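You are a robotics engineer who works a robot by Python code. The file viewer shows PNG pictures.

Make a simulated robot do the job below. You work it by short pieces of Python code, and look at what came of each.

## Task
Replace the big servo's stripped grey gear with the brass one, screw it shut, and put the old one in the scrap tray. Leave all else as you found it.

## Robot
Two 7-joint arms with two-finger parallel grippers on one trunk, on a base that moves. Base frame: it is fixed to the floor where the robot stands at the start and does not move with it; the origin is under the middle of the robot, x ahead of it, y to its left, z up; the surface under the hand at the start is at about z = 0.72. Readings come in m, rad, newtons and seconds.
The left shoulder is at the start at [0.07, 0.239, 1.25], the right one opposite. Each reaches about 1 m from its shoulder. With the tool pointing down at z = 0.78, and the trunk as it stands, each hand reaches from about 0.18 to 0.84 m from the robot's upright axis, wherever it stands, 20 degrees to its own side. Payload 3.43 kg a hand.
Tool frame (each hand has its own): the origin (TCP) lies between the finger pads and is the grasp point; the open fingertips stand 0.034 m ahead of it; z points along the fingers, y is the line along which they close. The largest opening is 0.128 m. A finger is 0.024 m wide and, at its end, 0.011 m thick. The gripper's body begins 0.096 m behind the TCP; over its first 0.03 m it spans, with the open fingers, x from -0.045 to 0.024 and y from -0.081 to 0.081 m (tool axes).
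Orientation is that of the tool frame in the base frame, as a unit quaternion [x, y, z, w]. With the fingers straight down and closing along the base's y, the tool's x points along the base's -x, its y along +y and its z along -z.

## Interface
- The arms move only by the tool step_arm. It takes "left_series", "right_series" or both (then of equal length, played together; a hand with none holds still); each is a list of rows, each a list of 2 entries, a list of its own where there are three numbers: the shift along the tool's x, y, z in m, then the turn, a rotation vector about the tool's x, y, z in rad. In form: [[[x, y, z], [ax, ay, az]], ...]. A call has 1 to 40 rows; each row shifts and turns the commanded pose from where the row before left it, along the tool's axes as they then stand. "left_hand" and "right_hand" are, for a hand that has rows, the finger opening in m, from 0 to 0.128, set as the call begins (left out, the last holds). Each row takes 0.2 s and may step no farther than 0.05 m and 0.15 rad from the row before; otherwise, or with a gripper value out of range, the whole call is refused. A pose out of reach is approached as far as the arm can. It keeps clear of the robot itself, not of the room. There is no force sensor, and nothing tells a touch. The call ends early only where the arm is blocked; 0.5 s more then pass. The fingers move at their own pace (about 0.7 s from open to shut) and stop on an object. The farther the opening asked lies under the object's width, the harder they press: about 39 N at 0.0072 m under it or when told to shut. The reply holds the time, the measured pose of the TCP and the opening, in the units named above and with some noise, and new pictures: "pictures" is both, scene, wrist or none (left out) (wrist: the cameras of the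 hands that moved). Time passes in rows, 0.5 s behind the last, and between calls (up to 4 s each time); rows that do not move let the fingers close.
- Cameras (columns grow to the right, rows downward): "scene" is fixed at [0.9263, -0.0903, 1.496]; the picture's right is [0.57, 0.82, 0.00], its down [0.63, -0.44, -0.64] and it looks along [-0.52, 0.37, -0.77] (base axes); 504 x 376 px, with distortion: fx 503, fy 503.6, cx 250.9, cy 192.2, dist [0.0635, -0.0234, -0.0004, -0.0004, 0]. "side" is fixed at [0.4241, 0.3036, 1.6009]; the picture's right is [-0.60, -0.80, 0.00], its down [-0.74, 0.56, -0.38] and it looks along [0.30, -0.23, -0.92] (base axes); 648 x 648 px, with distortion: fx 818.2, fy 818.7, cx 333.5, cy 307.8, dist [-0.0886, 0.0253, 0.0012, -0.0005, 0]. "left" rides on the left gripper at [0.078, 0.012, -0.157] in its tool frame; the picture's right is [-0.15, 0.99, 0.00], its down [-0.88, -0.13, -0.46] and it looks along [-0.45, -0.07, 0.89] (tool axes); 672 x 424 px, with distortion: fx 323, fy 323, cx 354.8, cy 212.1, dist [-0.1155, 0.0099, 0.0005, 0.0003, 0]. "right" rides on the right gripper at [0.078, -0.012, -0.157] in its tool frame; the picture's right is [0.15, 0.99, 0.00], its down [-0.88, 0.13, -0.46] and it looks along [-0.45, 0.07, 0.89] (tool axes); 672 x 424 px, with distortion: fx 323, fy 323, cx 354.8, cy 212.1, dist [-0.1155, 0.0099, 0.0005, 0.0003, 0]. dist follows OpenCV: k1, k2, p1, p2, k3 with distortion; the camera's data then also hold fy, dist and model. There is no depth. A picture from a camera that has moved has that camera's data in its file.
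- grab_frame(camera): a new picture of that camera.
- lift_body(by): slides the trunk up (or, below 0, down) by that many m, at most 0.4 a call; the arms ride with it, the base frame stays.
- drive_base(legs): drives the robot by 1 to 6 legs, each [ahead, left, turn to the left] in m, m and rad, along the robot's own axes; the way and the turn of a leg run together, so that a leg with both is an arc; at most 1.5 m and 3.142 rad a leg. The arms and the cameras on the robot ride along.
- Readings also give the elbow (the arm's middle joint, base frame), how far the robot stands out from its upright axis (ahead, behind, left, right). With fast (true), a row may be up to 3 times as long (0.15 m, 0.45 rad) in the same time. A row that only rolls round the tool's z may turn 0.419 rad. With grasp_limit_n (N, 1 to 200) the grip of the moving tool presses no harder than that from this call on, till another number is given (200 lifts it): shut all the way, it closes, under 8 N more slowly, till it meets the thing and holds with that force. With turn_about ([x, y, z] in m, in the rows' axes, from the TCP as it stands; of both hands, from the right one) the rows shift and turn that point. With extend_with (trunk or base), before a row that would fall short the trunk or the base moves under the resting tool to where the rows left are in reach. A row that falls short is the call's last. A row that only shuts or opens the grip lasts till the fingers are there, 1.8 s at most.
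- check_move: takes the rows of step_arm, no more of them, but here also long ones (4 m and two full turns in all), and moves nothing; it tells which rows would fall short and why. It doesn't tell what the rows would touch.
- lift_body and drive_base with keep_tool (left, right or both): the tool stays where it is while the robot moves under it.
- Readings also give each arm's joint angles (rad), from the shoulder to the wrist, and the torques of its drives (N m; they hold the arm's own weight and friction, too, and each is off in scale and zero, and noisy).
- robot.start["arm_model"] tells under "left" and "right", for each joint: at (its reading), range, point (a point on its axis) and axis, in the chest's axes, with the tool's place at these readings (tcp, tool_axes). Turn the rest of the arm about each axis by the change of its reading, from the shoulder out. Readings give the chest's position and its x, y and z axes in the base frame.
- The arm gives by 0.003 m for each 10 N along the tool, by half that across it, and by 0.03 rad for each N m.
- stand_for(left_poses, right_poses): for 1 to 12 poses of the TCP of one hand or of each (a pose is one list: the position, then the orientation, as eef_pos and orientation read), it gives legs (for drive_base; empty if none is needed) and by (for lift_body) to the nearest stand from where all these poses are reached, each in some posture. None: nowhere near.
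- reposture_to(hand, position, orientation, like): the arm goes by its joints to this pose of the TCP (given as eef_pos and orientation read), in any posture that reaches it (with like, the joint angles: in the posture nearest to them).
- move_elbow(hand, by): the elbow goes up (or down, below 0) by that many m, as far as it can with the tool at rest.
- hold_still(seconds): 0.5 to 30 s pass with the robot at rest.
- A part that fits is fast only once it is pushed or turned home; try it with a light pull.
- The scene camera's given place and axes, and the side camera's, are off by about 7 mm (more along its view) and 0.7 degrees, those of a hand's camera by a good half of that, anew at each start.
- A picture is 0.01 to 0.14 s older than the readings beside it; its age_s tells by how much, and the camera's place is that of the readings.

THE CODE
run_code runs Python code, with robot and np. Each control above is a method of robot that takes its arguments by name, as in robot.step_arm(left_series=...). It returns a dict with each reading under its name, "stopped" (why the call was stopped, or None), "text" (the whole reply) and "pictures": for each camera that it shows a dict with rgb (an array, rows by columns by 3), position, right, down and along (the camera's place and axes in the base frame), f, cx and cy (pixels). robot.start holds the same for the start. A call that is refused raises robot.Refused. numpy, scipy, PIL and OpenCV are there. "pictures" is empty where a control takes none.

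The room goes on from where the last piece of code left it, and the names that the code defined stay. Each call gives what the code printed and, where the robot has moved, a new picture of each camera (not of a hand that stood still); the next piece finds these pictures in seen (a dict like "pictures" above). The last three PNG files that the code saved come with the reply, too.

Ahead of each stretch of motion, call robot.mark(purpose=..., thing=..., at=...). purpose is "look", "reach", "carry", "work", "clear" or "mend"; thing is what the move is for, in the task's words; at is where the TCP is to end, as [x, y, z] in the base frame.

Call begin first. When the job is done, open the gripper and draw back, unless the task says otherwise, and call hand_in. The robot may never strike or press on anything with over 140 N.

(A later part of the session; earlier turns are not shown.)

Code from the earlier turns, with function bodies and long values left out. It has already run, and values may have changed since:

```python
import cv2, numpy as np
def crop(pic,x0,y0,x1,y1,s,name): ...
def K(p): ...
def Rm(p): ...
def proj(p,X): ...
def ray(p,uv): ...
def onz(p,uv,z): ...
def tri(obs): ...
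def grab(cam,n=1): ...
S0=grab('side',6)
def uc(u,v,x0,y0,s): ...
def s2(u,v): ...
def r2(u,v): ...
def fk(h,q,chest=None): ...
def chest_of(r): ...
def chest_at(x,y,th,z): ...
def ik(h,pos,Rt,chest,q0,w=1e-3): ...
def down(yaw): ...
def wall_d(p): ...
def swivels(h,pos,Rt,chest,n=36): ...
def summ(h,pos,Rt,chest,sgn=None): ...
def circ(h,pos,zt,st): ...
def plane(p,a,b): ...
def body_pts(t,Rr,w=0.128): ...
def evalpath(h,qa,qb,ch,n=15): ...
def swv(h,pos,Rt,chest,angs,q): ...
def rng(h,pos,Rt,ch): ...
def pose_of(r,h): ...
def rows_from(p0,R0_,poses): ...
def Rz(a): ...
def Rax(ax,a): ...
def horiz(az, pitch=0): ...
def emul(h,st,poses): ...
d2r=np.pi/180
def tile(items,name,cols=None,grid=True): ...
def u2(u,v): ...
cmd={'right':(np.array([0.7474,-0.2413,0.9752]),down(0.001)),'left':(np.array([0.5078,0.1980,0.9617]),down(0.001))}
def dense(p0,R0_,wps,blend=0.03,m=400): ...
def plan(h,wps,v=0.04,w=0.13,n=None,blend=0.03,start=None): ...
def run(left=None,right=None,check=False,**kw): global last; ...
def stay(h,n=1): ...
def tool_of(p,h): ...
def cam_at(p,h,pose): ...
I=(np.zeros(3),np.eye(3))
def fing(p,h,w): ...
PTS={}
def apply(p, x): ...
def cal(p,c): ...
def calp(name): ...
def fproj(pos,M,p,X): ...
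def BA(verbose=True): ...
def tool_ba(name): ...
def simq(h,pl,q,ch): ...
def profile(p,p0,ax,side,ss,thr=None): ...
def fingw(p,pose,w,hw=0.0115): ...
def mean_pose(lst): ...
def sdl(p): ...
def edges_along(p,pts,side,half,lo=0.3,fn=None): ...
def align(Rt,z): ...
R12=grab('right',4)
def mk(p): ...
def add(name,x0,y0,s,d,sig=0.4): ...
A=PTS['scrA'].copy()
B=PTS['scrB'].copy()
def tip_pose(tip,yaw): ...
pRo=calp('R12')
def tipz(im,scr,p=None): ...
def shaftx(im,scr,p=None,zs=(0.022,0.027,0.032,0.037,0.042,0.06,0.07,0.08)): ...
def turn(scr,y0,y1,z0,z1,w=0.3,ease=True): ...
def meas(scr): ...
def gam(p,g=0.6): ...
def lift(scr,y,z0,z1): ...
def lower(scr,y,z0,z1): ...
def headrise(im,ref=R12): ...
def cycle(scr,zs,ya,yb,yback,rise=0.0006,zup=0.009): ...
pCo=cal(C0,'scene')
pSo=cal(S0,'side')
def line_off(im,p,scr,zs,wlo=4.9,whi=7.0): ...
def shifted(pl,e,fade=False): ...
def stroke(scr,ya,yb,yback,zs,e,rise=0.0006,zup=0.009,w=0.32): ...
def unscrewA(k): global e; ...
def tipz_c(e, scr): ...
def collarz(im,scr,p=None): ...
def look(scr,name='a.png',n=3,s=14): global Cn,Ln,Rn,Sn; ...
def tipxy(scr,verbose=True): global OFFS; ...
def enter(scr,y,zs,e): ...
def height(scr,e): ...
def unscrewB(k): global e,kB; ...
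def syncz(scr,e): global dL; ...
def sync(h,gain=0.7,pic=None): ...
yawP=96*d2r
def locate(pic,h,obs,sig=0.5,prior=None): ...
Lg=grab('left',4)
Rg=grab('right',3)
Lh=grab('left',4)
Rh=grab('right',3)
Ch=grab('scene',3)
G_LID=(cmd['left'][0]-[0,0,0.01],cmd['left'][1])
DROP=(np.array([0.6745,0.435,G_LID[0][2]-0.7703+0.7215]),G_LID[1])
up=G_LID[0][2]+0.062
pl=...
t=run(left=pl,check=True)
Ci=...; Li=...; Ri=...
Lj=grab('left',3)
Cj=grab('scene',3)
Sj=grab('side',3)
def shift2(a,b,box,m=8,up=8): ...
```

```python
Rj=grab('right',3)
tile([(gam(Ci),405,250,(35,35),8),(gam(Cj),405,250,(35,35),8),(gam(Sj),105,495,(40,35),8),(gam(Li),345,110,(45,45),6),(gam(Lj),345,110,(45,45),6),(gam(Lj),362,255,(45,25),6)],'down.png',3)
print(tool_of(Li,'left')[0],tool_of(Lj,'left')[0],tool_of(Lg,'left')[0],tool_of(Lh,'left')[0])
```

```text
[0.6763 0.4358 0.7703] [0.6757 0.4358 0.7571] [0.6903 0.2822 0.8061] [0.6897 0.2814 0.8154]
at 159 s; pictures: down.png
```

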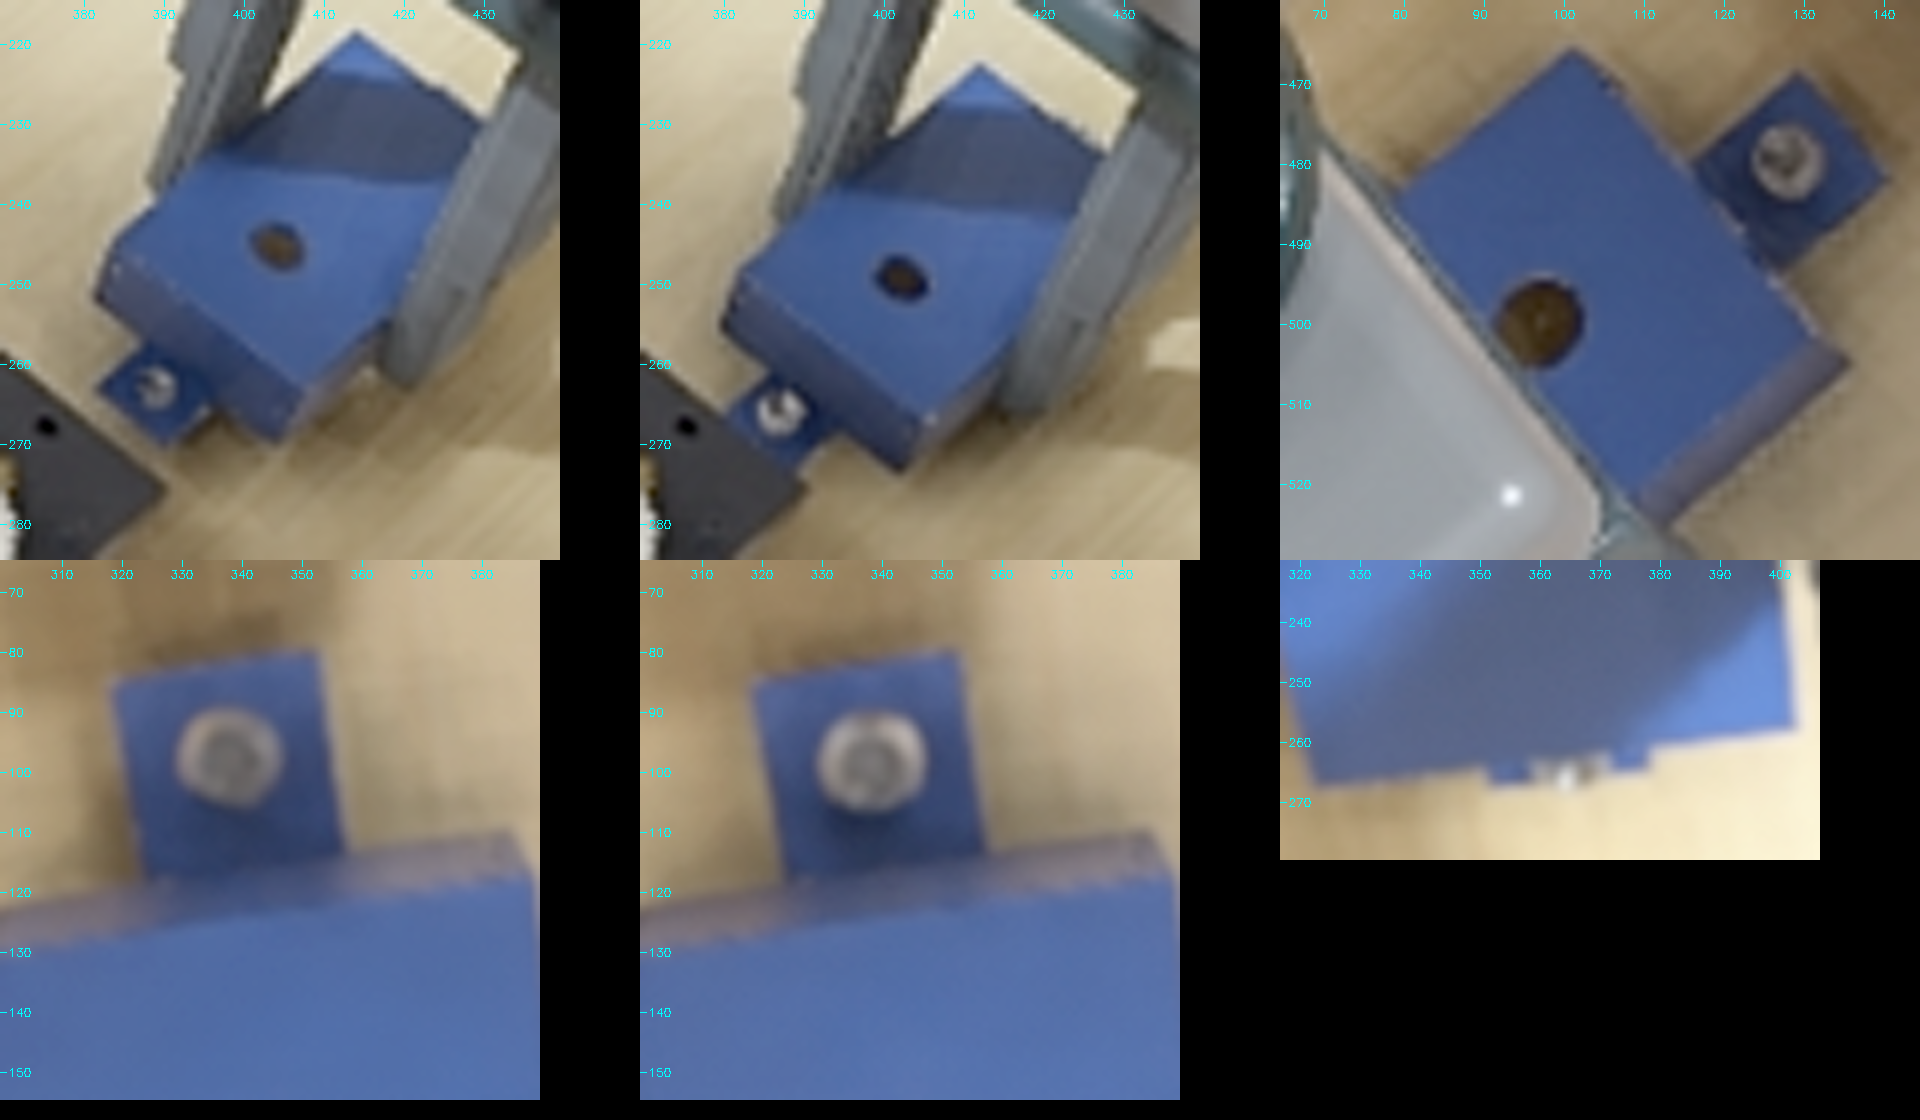

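```python
robot.mark(purpose='clear',thing='servo lid',at=(DROP[0]+[0,0,0.05]).tolist())
run(left=stay('left'),left_hand=0.068)
Lk=grab('left',4); Sk=grab('side',3); print('lid in hand',shift2(Lj,Lk,(330,155,364,188)),shift2(Lj,Lk,(325,86,350,110)))
sync('left',pic=Lk); DROP=cmd['left']
GS=PTS['shaft'].copy()
hov=(np.array([GS[0],GS[1],0.856]),down(yawP))
pl=plan('left',[(np.array([DROP[0][0],DROP[0][1],0.865]),DROP[1]),(np.array([GS[0],GS[1]+0.01,0.868]),down(yawP)),hov],v=0.035,blend=0.025)
print(np.round([p for p,_ in pl],3))
robot.mark(purpose='reach',thing='grey gear',at=[GS[0],GS[1],0.826])
run(left=pl[:3]); 
run(left=pl[3:],left_hand=0.03) if False else None
```

```text
t=159.9 left n=1 cmd [0.6745 0.435  0.7577] err mm [ 1.2  1.  -1.6] mrad [ 1. -1. -3.] w 0.0677 q [ 1.48  0.13  2.2   1.34 -1.64 -0.95  0.19] tq [25.61, 0.89, -7.43, -1.94, 0.21, -0.12, -0.08] elbow [0.6136, 0.1621, 1.1906] trunk 1.2458
lid in hand [-0.5  -0.75  1.  ] [-0.875 -1.125  0.97 ]
  sync left [ 1.3  1.3 -1.5] [ 1.  1. -3.]
[[0.675 0.436 0.77 ]
 [0.675 0.436 0.798]
 [0.675 0.436 0.832]
 [0.676 0.426 0.862]
 [0.68  0.392 0.866]
 [0.683 0.358 0.866]
 [0.687 0.325 0.867]
 [0.69  0.291 0.867]
 [0.692 0.269 0.862]
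 [0.692 0.264 0.856]]
t=161.1 left n=3 cmd [0.6754 0.4359 0.8316] err mm [-0.7 -0.6 -0.8] mrad [-1.  0.  1.] w 0.0677 q [ 1.6   0.1   2.13  1.45 -1.68 -1.01  0.16] tq [26.58, -0.58, -8.0, -1.87, 0.08, -0.21, 0.02] elbow [0.6212, 0.1485, 1.247] trunk 1.2501
at 161 s; pictures: scene, left, side
```

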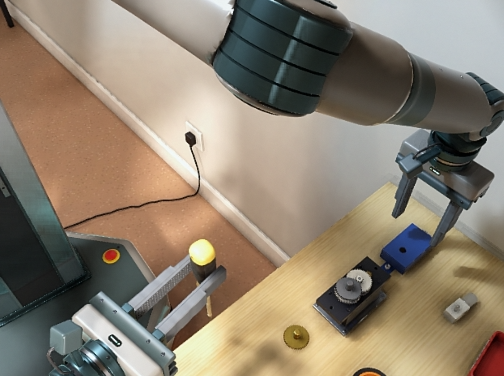

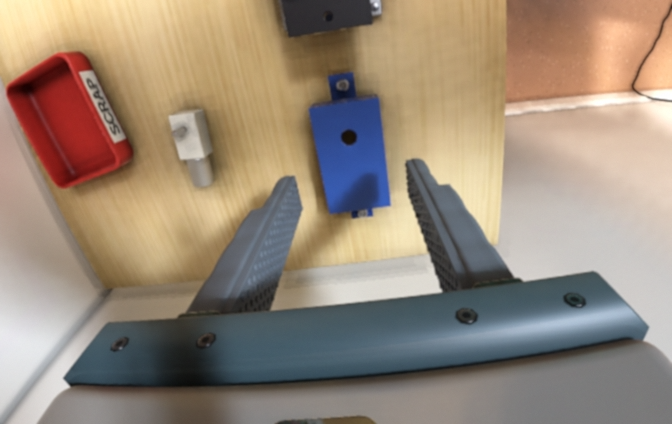

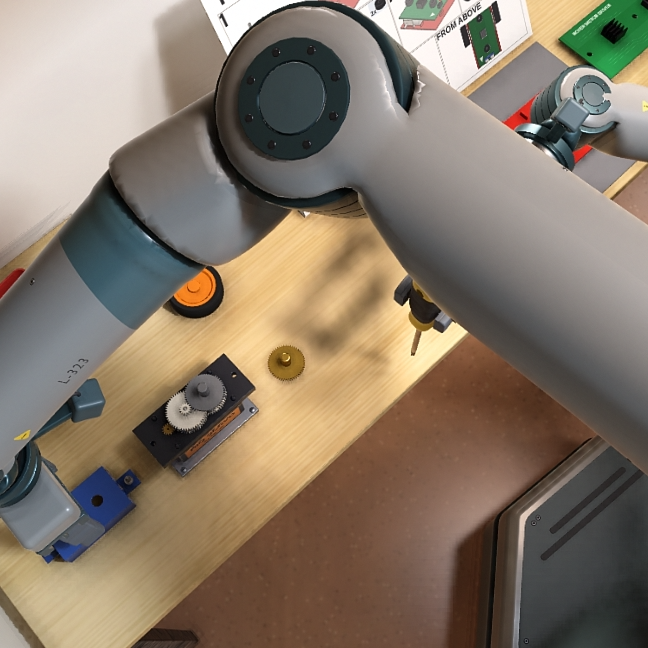

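```python
Ll=grab('left',3); Sl=grab('side',4); Cl=grab('scene',4)
run(left=pl[3:],left_hand=0.028)
Lm=grab('left',5); Rm_=grab('right',4)
tile([(gam(Lm,0.75),352,165,(75,95),6,[proj(cal(Lm,'left'),PTS[n])[0] for n in ('fl1','fl2','fl3','fl4','shaft','ps1')])],'a.png')
tile([(gam(Rm_),452,245,(25,32),14),(gam(Sl),200,400,(36,32),14)],'b.png')
```

```text
t=163.2 left n=7 cmd [0.6917 0.2638 0.856 ] err mm [1.3 0.1 1.3] mrad [-4. -2. -1.] w 0.0279 q [ 1.71 -0.26  2.2   1.75 -1.6  -0.97  0.23] tq [26.46, 0.11, -7.63, -1.53, 0.23, -0.11, -0.04] elbow [0.6184, -0.0076, 1.2862] trunk 1.2483
at 163 s; pictures: scene, left, side, a.png
```

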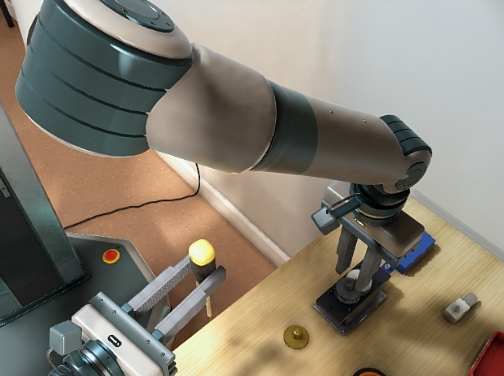

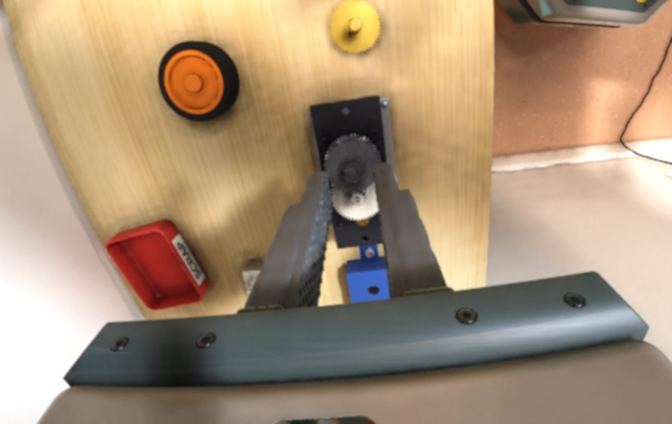

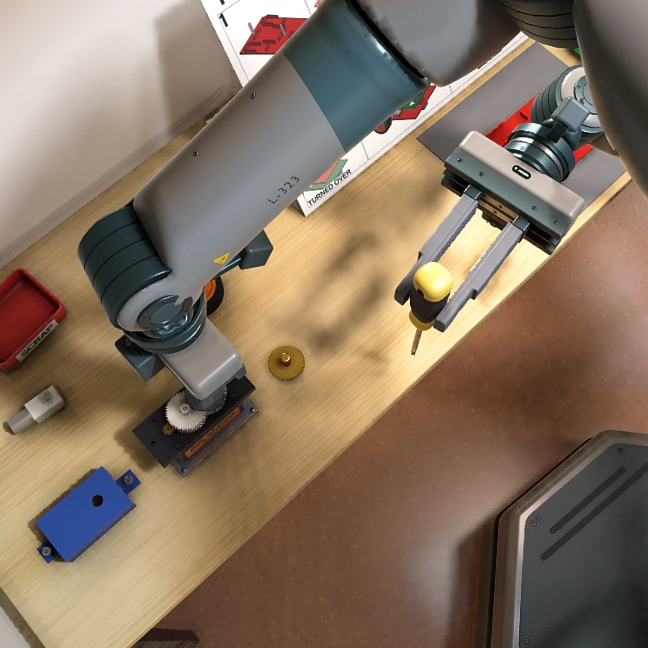

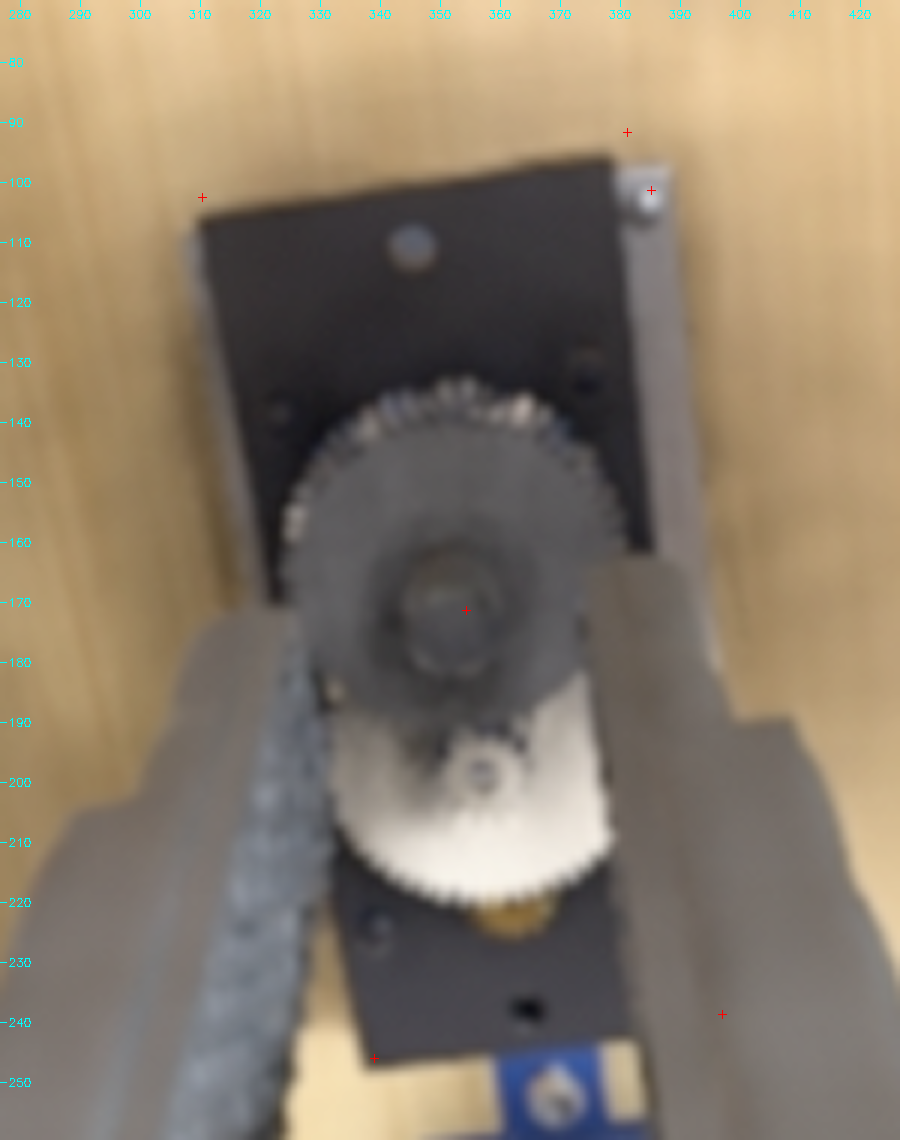

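```python
# heights from the standing views
pRp=cal(Ri,'right')
print('idler pin',tri([(pSo,uc(394,416,129,349,7)),(pCo,uc(1515-960,294,304,249,10))]))
print('grey disc centre',tri([(pSo,uc(531,303,129,349,7)),(pCo,uc(1406-960,392,304,249,10))]))
print('holeA',tri([(pSo,uc(735,181,129,349,7)),(pCo,uc(1233-960,586,304,249,10))]),'holeB',tri([(pSo,uc(169,661,129,349,7)),(pCo,uc(1678-960,191,304,249,10))]))
hA=np.array([A[0],A[1],0.7703]); hB_=np.array([B[0],B[1],0.7703])
o=[(GS,uc(449,628,277,70,6)),(hA,uc(412,247,277,70,6)),(hB_,uc(528,1009,277,70,6)),(PTS['ps1'],uc(647,203,277,70,6))]
T=locate(Lm,'left',o); cmd['left']=T
G_G=(np.array([GS[0],GS[1],0.8265]),down(yawP))
run(left=plan('left',[G_G],v=0.012),left_hand=0.022)
Ln_=grab('left',5); Rn_=grab('right',4)
cL=cal(cam_at(Ln_,'left',I),'left')
tile([(gam(Ln_,0.7),352,165,(65,85),6,[proj(cL,[0,0,0.0196])[0]]),(gam(Rn_),452,235,(30,40),12)],'g1.png')
```

```text
idler pin (array([0.6892, 0.2894, 0.7909]), [8.710294237859203e-05, 8.710294237860762e-05])
grey disc centre (array([0.6918, 0.2637, 0.7894]), [3.6429395305359335e-05, 3.642939530555298e-05])
holeA (array([0.6955, 0.2273, 0.7702]), [7.176863867708955e-05, 7.176863867696108e-05]) holeB (array([0.6841, 0.3358, 0.7719]), [0.000508099833113791, 0.0005080998331137356])
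  located [0.6916 0.2648 0.8569] vs cmd mm [-0.1  1.   0.9] mrad [-3. -4. -1.] rms px 0.5
t=164.9 left n=5 cmd [0.6917 0.2638 0.8265] err mm [ 0.6 -1.4  0. ] mrad [ 1.  7. -1.] w 0.0218 q [ 1.66 -0.25  2.22  1.71 -1.57 -0.94  0.24] tq [26.2, -0.68, -7.62, -0.97, 0.1, -0.29, -0.02] elbow [0.6222, -0.0014, 1.2645] trunk 1.2488
at 165 s; pictures: scene, left, side, g1.png
```

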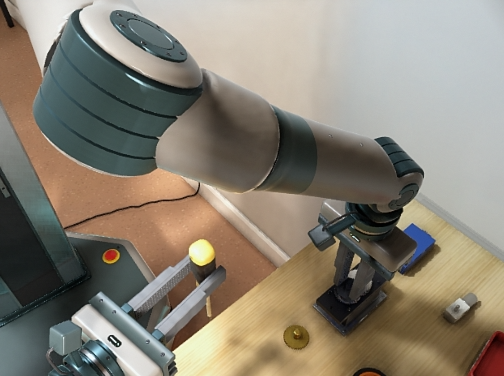

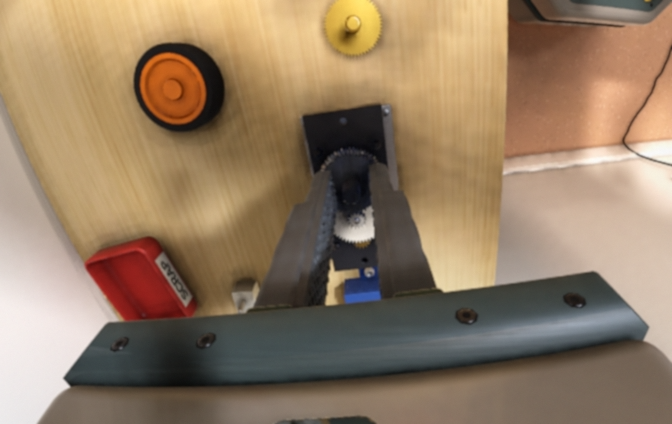

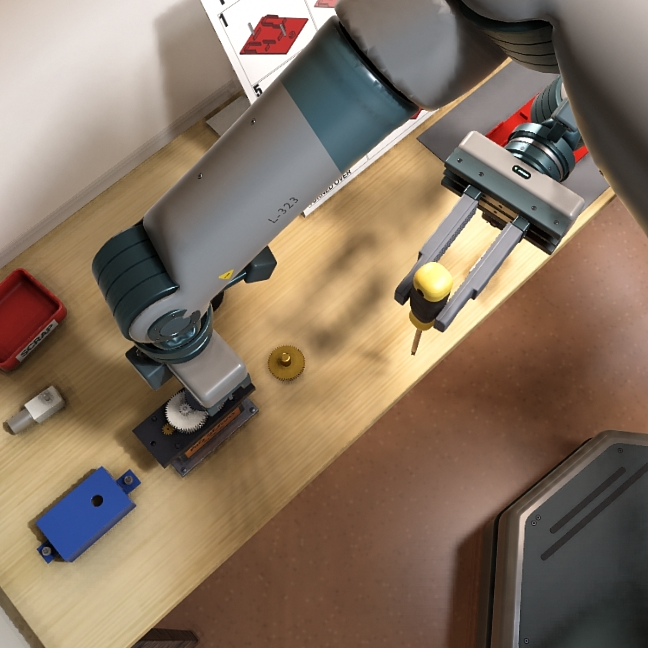

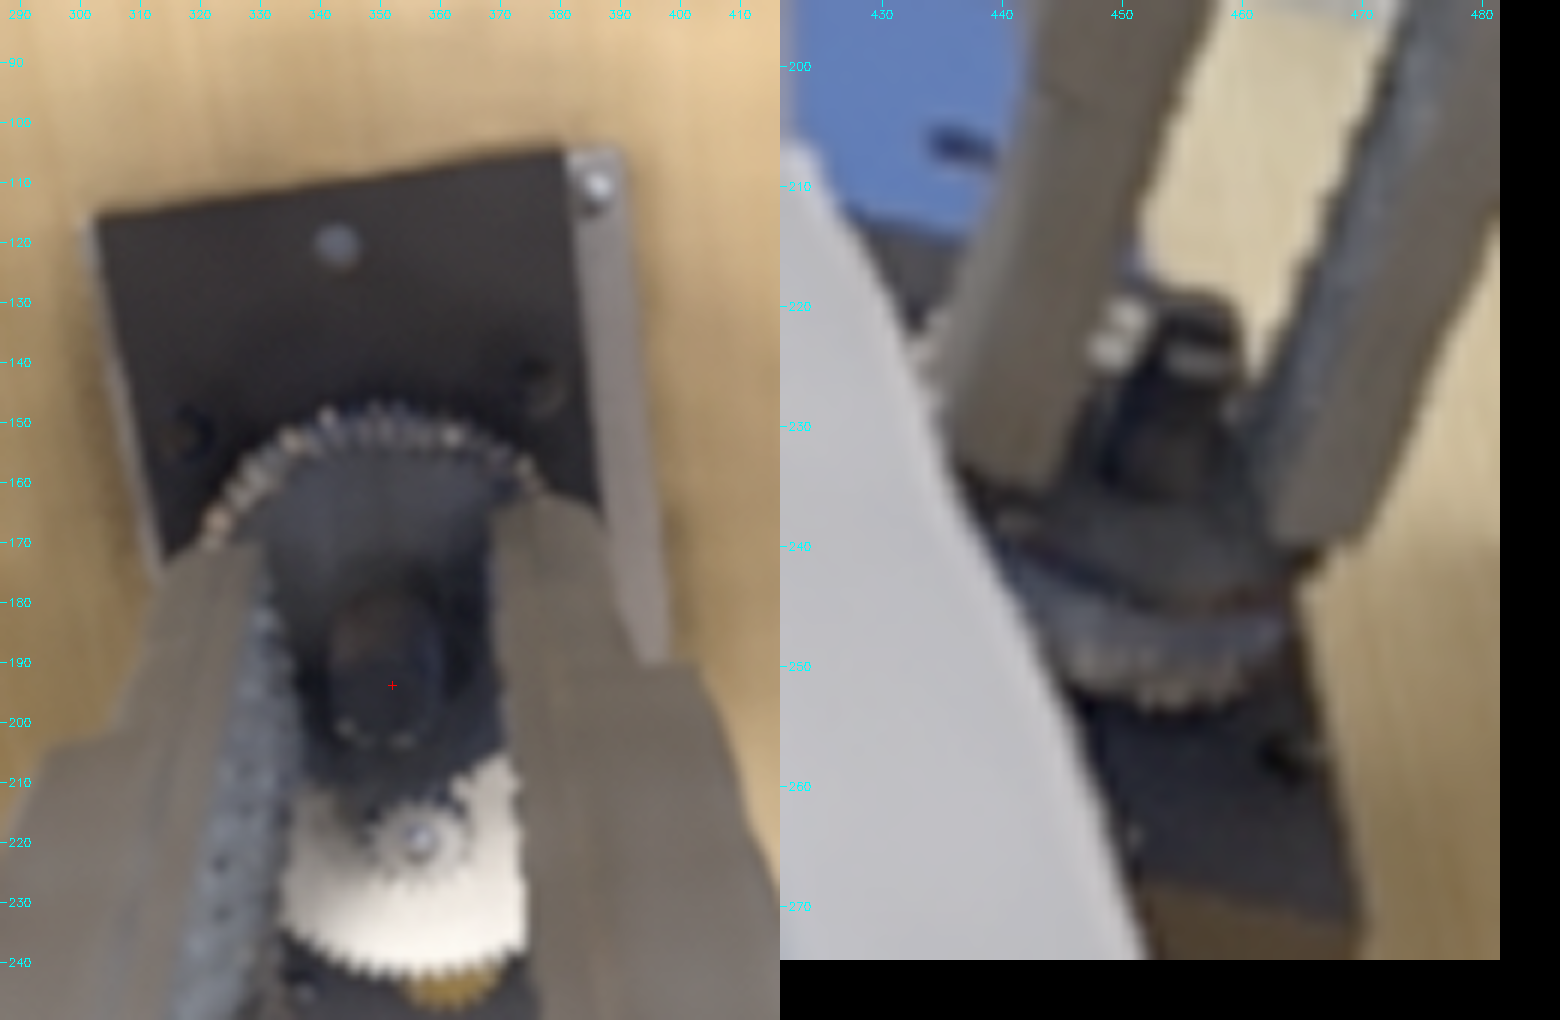

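```python
G_G=(G_G[0]+G_G[1][:,1]*-0.0006+[0,0,-0.0008],G_G[1])
run(left=[G_G],left_hand=0.016)
r=run(left=stay('left'),left_hand=0.0,grasp_limit_n=20)
REF0=grab('left',6); REF0R=grab('right',4); REF0C=grab('scene',4); REF0S=grab('side',4)
assert 0.006<r['left_width']<0.014
robot.mark(purpose='carry',thing='grey gear',at=[0.925,0.385,0.765])
run(left=[(G_G[0]+[0,0,z],G_G[1]) for z in (0.002,0.006,0.011,0.015,0.017)])
REF1=grab('left',6); REF1R=grab('right',4); REF1C=grab('scene',4); REF1S=grab('side',4)
tile([(gam(REF0,0.7),352,165,(65,85),5),(gam(REF1,0.7),352,165,(65,85),5)],'g1.png')
tile([(gam(REF0R),452,235,(25,32),12),(gam(REF1R),452,235,(25,32),12),(gam(REF1C),350,288,(25,32),12)],'g2.png')
```

```text
t=165.8 left n=1 cmd [0.6923 0.2638 0.8257] err mm [-0.1 -1.4  0.5] mrad [-0.  8. -1.] w 0.0159 q [ 1.66 -0.25  2.22  1.7  -1.58 -0.94  0.25] tq [25.93, 0.16, -7.96, -1.49, 0.09, -0.17, -0.04] elbow [0.6201, -0.0035, 1.2621] trunk 1.2488
t=166.4 left n=1 cmd [0.6923 0.2638 0.8257] err mm [ 0.1 -1.4  0.3] mrad [-3.  5. -1.] w 0.0103 q [ 1.66 -0.25  2.22  1.7  -1.58 -0.94  0.25] tq [25.3, -0.78, -7.58, -1.23, 0.04, -0.15, 0.02] elbow [0.6201, -0.0035, 1.2621] trunk 1.2488
t=167.7 left n=5 cmd [0.6923 0.2638 0.8427] err mm [-0.  -2.1  0.6] mrad [-0.  8. -3.] w 0.0103 q [ 1.68 -0.26  2.21  1.73 -1.59 -0.96  0.25] tq [27.03, -0.86, -7.77, -1.25, 0.2, -0.21, 0.03] elbow [0.6189, -0.0059, 1.2751] trunk 1.2488
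at 168 s; pictures: scene, left, side, g1.png, g2.png
```

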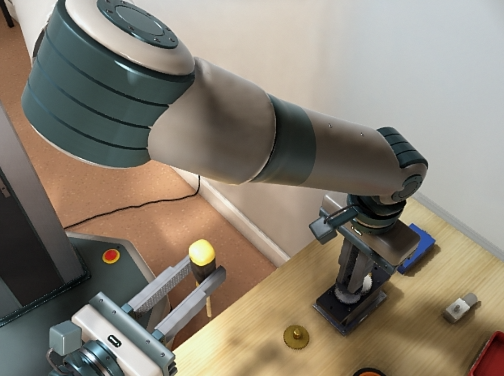

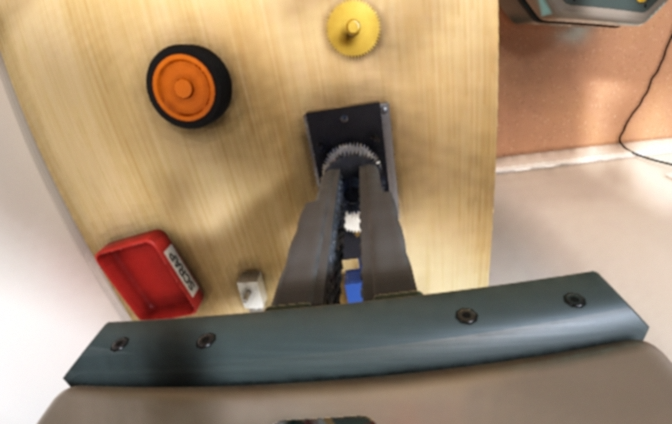

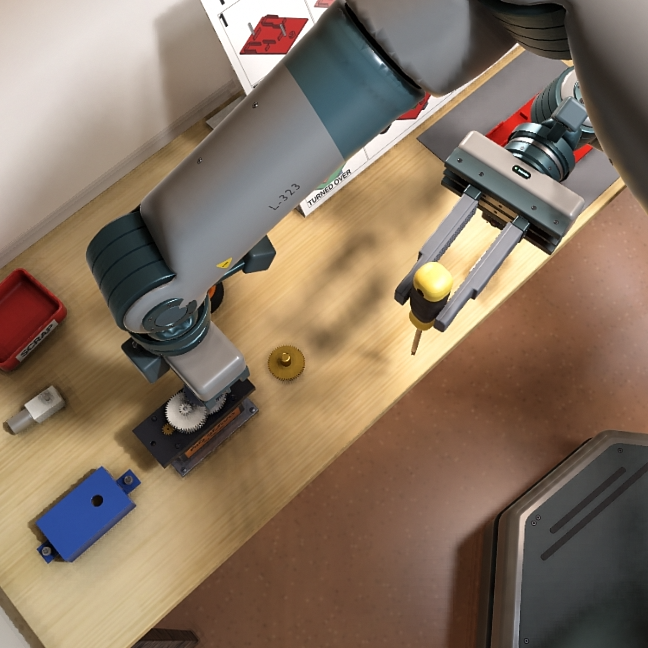

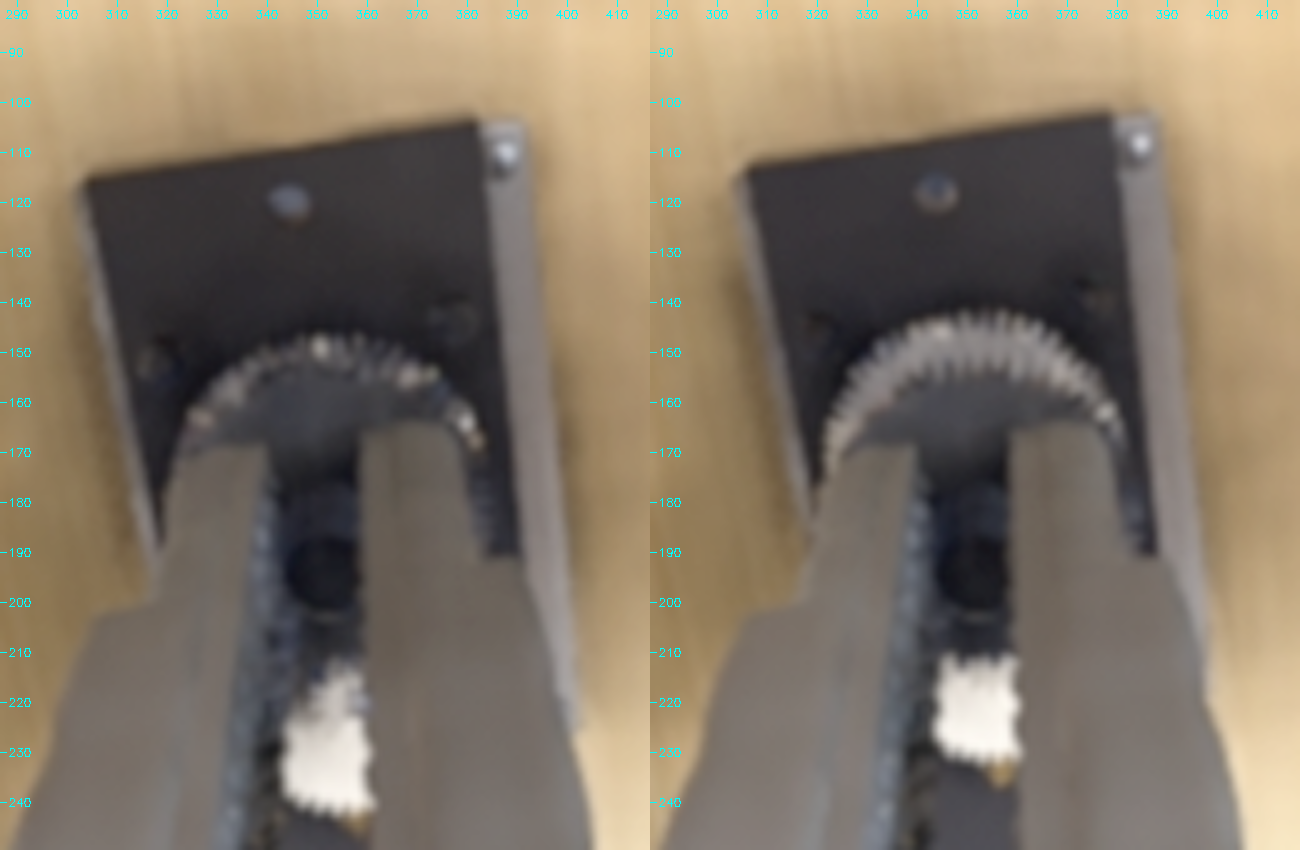

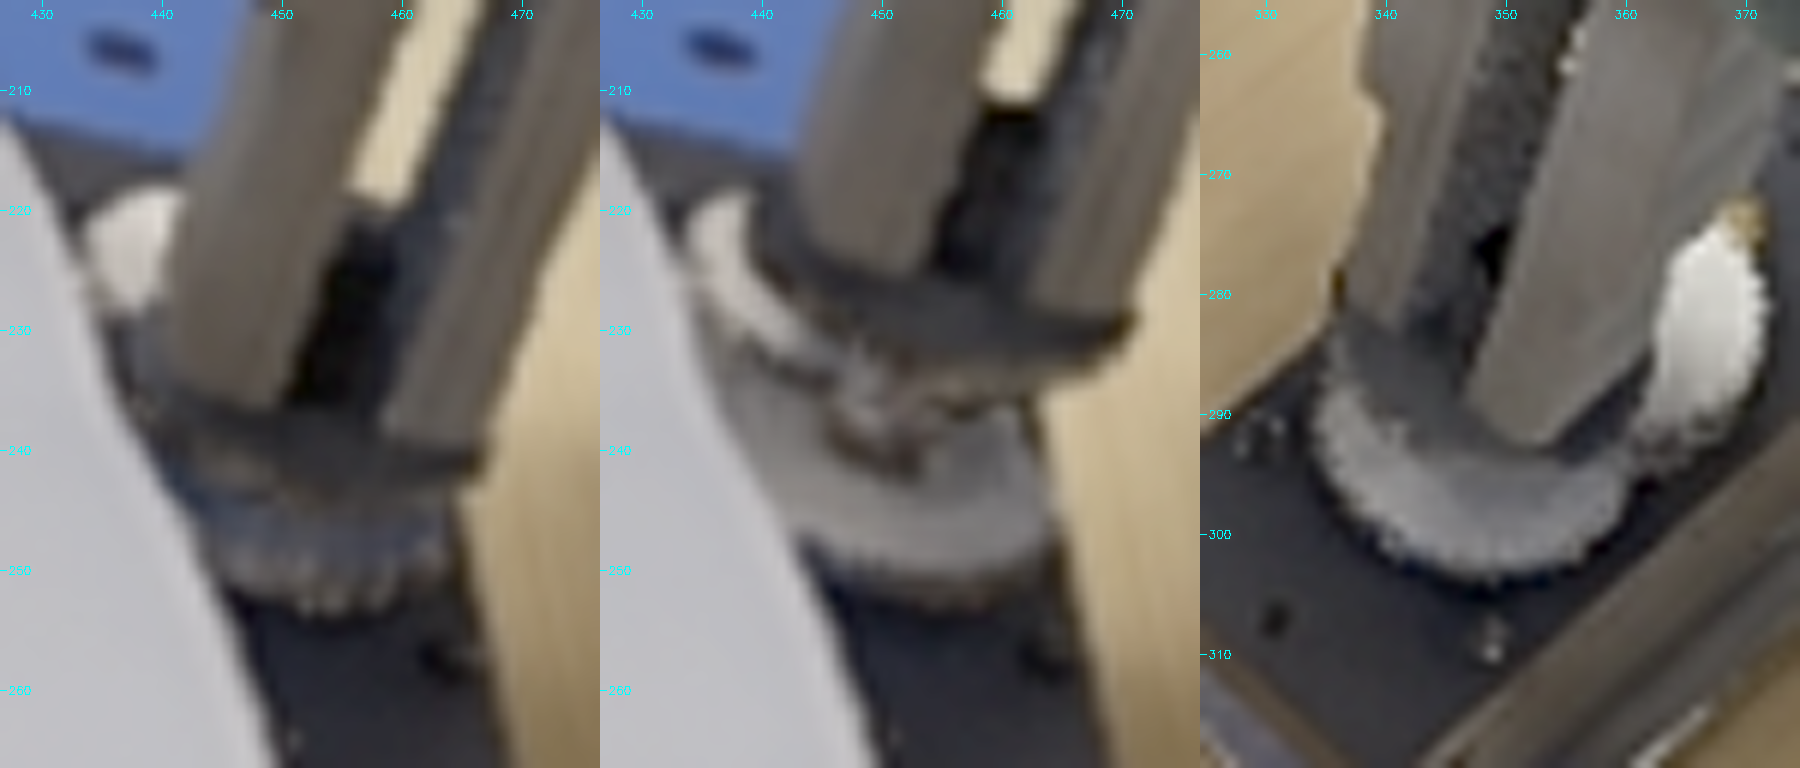

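```python
pLl=cal(Ll,'left')
tile([(Ll,70,120,(70,80),6),(R12,492,195,(50,35),8),(S0,40,320,(40,60),8)],'tray.png')
print('back wall foot',[onz(pSo,s2(*uv),0.7215) for uv in ((30,535),(410,245))],[onz(pLl,uv,0.7215) for uv in ((105,288),(55,215))],onz(pRo,(473,157),0.7215))
```

```text
back wall foot [array([0.9804, 0.3568, 0.7215]), array([1.0135, 0.0601, 0.7215])] [array([0.9657, 0.5762, 0.7215]), array([0.9855, 0.481 , 0.7215])] [0.9725 0.5744 0.7215]
at 168 s; pictures: none, as the robot has not moved
```

View /workdir/runs/start0/tray.png

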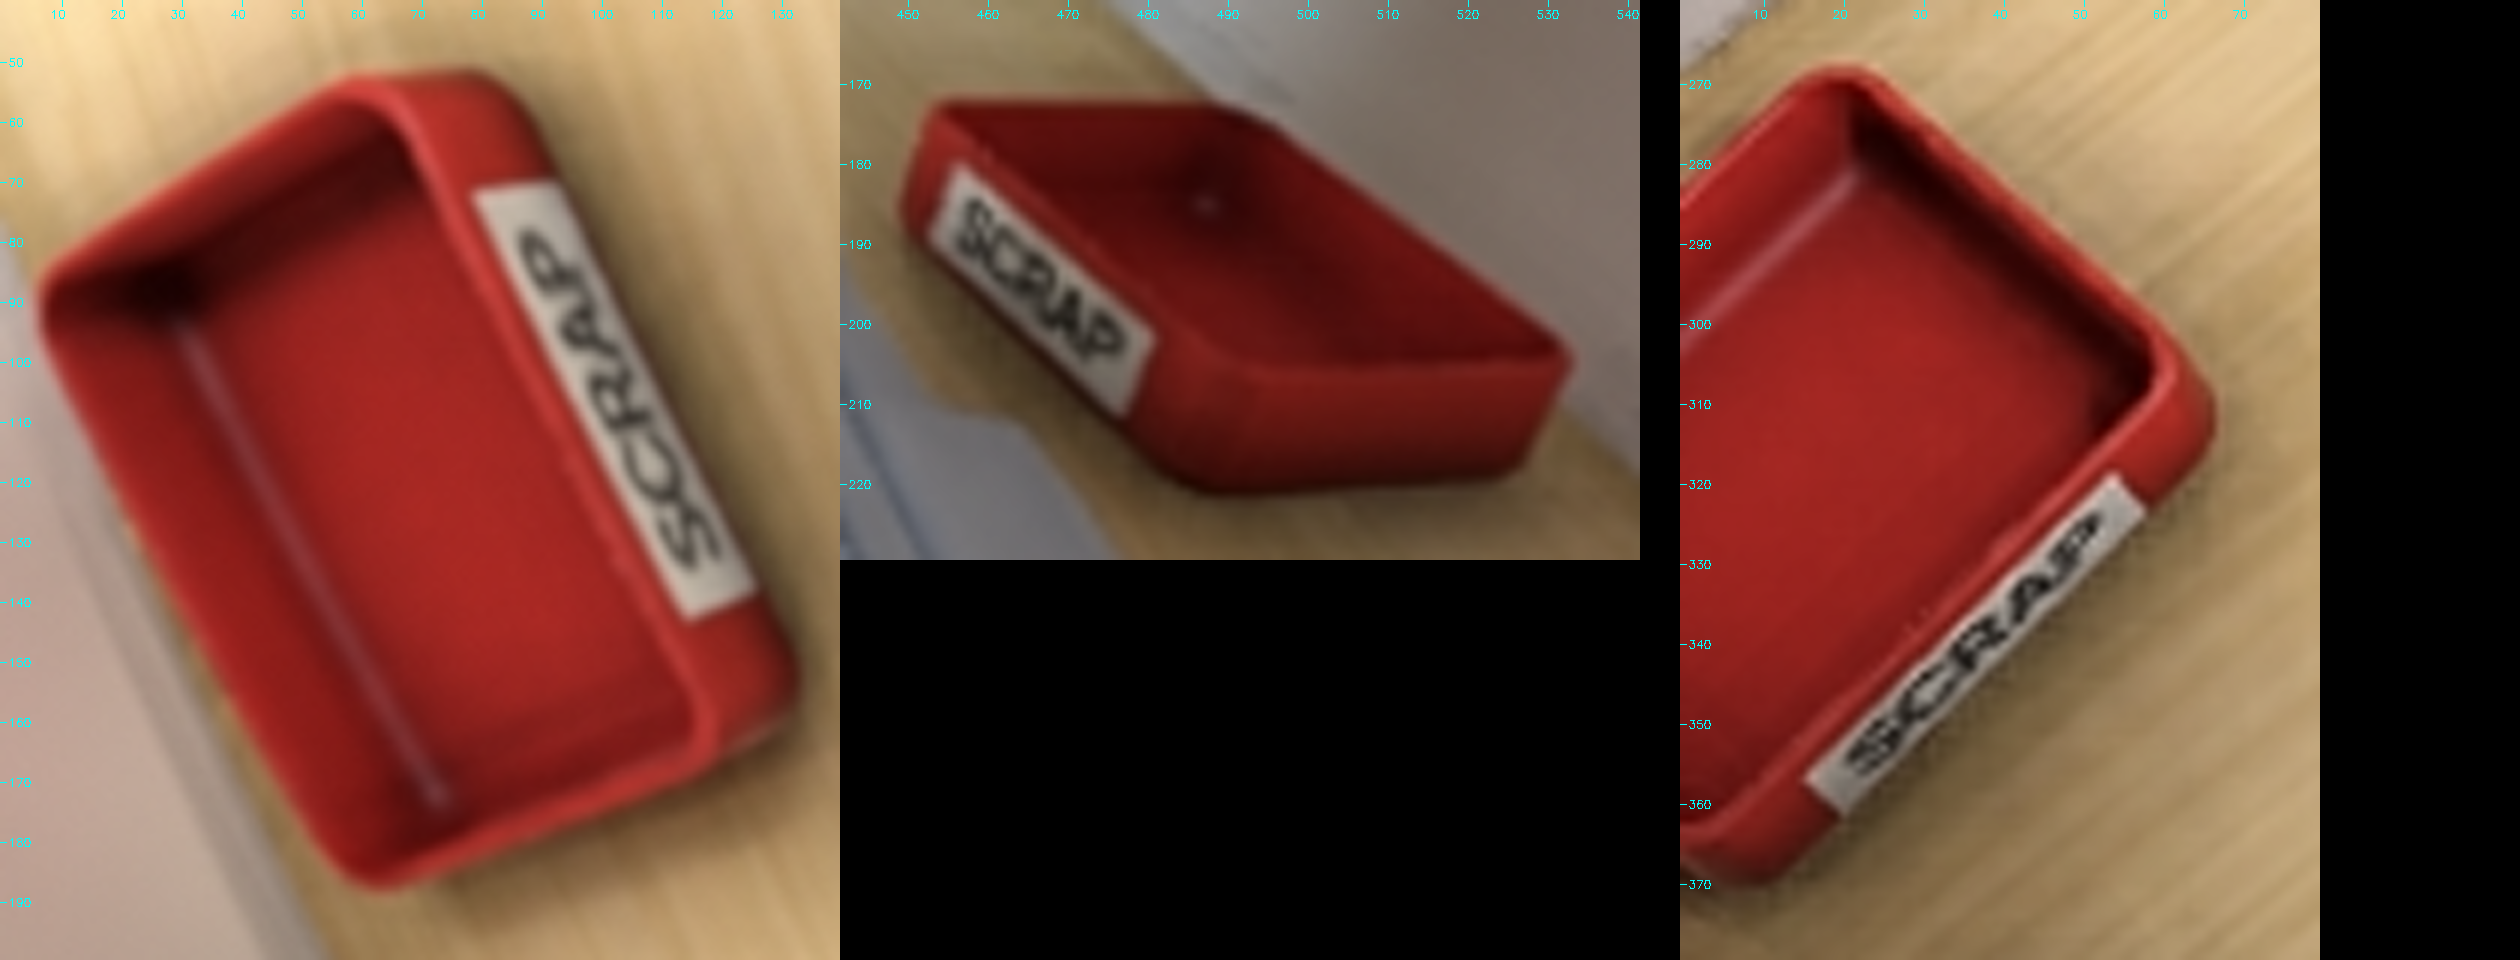

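```python
a=lambda u,v:(pLl,uc(u,v,0,40,6)); b=lambda u,v:(pRo,uc(u-840,v,442,160,8)); c=lambda u,v:(pSo,uc(u-1680,v,0,260,8))
for n,o in dict(labTopP=[a(473,192),b(1157,338),c(2115,473)],labTopS=[a(690,624),b(960,163),c(1803,778)],labBotP=[a(556,180),b(1126,418),c(2147,512)],
  rim1=[a(375,88),b(1240,362),c(2168,360)],rim2=[a(712,745),b(940,108),c(1700,835)],rim4=[a(48,295),b(1562,355),c(1845,75)]).items(): print(n,tri(o))
print('rim3',onz(*a(372,880),0.751))
TRAY=np.array([0.921,0.390,0.724])
for yw,tl in ((96,18),(50,18),(12,18),(12,14)):
    Rt=Rax([0.3,-0.95,0],tl*d2r)@down(yw*d2r); g=TRAY+[0,0,0.009]; p=g-Rt[:,2]*0.040
    wp=[(cmd['left'][0]+[0,0,0.015],cmd['left'][1]),(p+[0,0,0.06],Rt),(p,Rt)]
    print(yw,tl,Rt[:,2],p,'body max x',body_pts(p,Rt,0.02)[:,0].max().round(3),robot.check_move(left_series=rows_from(*cmd['left'],wp))['text'])
```

```text
labTopP (array([0.8832, 0.3509, 0.7413]), [0.0011700994722297913, 0.0013105372010280409, 0.00030909655320178226])
labTopS (array([0.8696, 0.4097, 0.7418]), [0.0014414826030871913, 0.001276886857966385, 0.000601991373676004])
labBotP (array([0.8832, 0.351 , 0.7258]), [0.0014576224472526516, 0.001480191159995373, 0.00017517153829561192])
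rim1 (array([0.8901, 0.3362, 0.7463]), [0.0015477805373184917, 0.0008848188604545055, 0.0008485334538918015])
rim2 (array([0.8696, 0.4255, 0.7452]), [0.0017958966030011958, 0.0017359608561158997, 0.0010336902169917187])
rim4 (array([0.959 , 0.3519, 0.7451]), [0.0019731507988640434, 0.0014333079997082276, 0.0007538223891608234])
rim3 [0.9285 0.4401 0.751 ]
96 18 [ 0.2947  0.0931 -0.9511] [0.9092 0.3863 0.771 ] body max x 0.959 every row is in reach
50 18 [ 0.2947  0.0931 -0.9511] [0.9092 0.3863 0.771 ] body max x 0.967 every row is in reach
12 18 [ 0.2947  0.0931 -0.9511] [0.9092 0.3863 0.771 ] body max x 0.939 every row is in reach
12 14 [ 0.2307  0.0729 -0.9703] [0.9118 0.3871 0.7718] body max x 0.949 every row is in reach
at 168 s; pictures: scene, side
```

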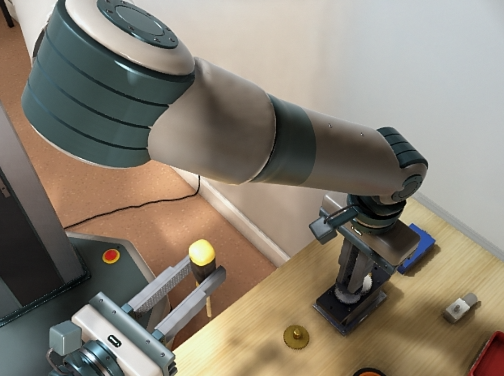

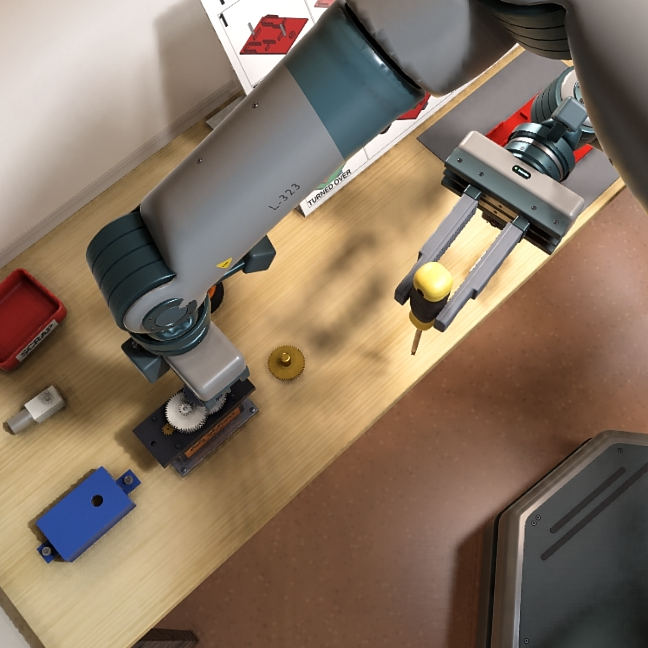

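```python
sync('left',pic=REF1)
Rt=Rax([0.3,-0.95,0],15*d2r)@down(13*d2r); pT=np.array([0.9155,0.389,0.7305])-Rt[:,2]*0.040
pl=plan('left',[(cmd['left'][0]+[0,0,0.02],cmd['left'][1]),(pT+[-0.008,-0.003,0.055],Rt),(pT,Rt)],v=0.03,blend=0.02)
print(np.round([p+Rr[:,2]*0.04 for p,Rr in pl],3)); t=run(left=pl,check=True); print(t)
if 'every row' in t:
    run(left=pl)
    Lo=grab('left',3); So=grab('side',5); Co=grab('scene',5); Ro=grab('right',5)
    tile([(gam(Lo),352,190,(110,100),3),(gam(Ro),572,250,(50,45),7)],'t1.png')
    tile([(gam(So),200,400,(36,32),12),(gam(Co),352,288,(22,20),19),(gam(Ro),452,238,(22,20),19)],'t2.png')
```

```text
sync left [-0.7 -2.   0.5] [-0.  8. -3.]
[[0.692 0.263 0.814]
 [0.705 0.271 0.821]
 [0.723 0.282 0.817]
 [0.741 0.292 0.814]
 [0.759 0.303 0.811]
 [0.777 0.314 0.808]
 [0.795 0.324 0.805]
 [0.814 0.334 0.801]
 [0.832 0.345 0.798]
 [0.85  0.355 0.795]
 [0.868 0.365 0.792]
 [0.886 0.375 0.789]
 [0.905 0.384 0.783]
 [0.912 0.388 0.756]
 [0.914 0.389 0.738]
 [0.916 0.389 0.73 ]]
every row is in reach
t=171.3 left n=16 cmd [0.9056 0.3859 0.7691] err mm [-1.  -0.1 -2.1] mrad [-0.  2.  2.] w 0.0103 q [ 1.34  0.16  2.09  0.61 -1.7  -0.88 -0.62] tq [27.7, 1.11, -3.73, -3.87, 0.4, 0.18, 0.07] elbow [0.6006, 0.1785, 1.14] trunk 1.2514
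at 171 s; pictures: scene, left, side, t1.png
```

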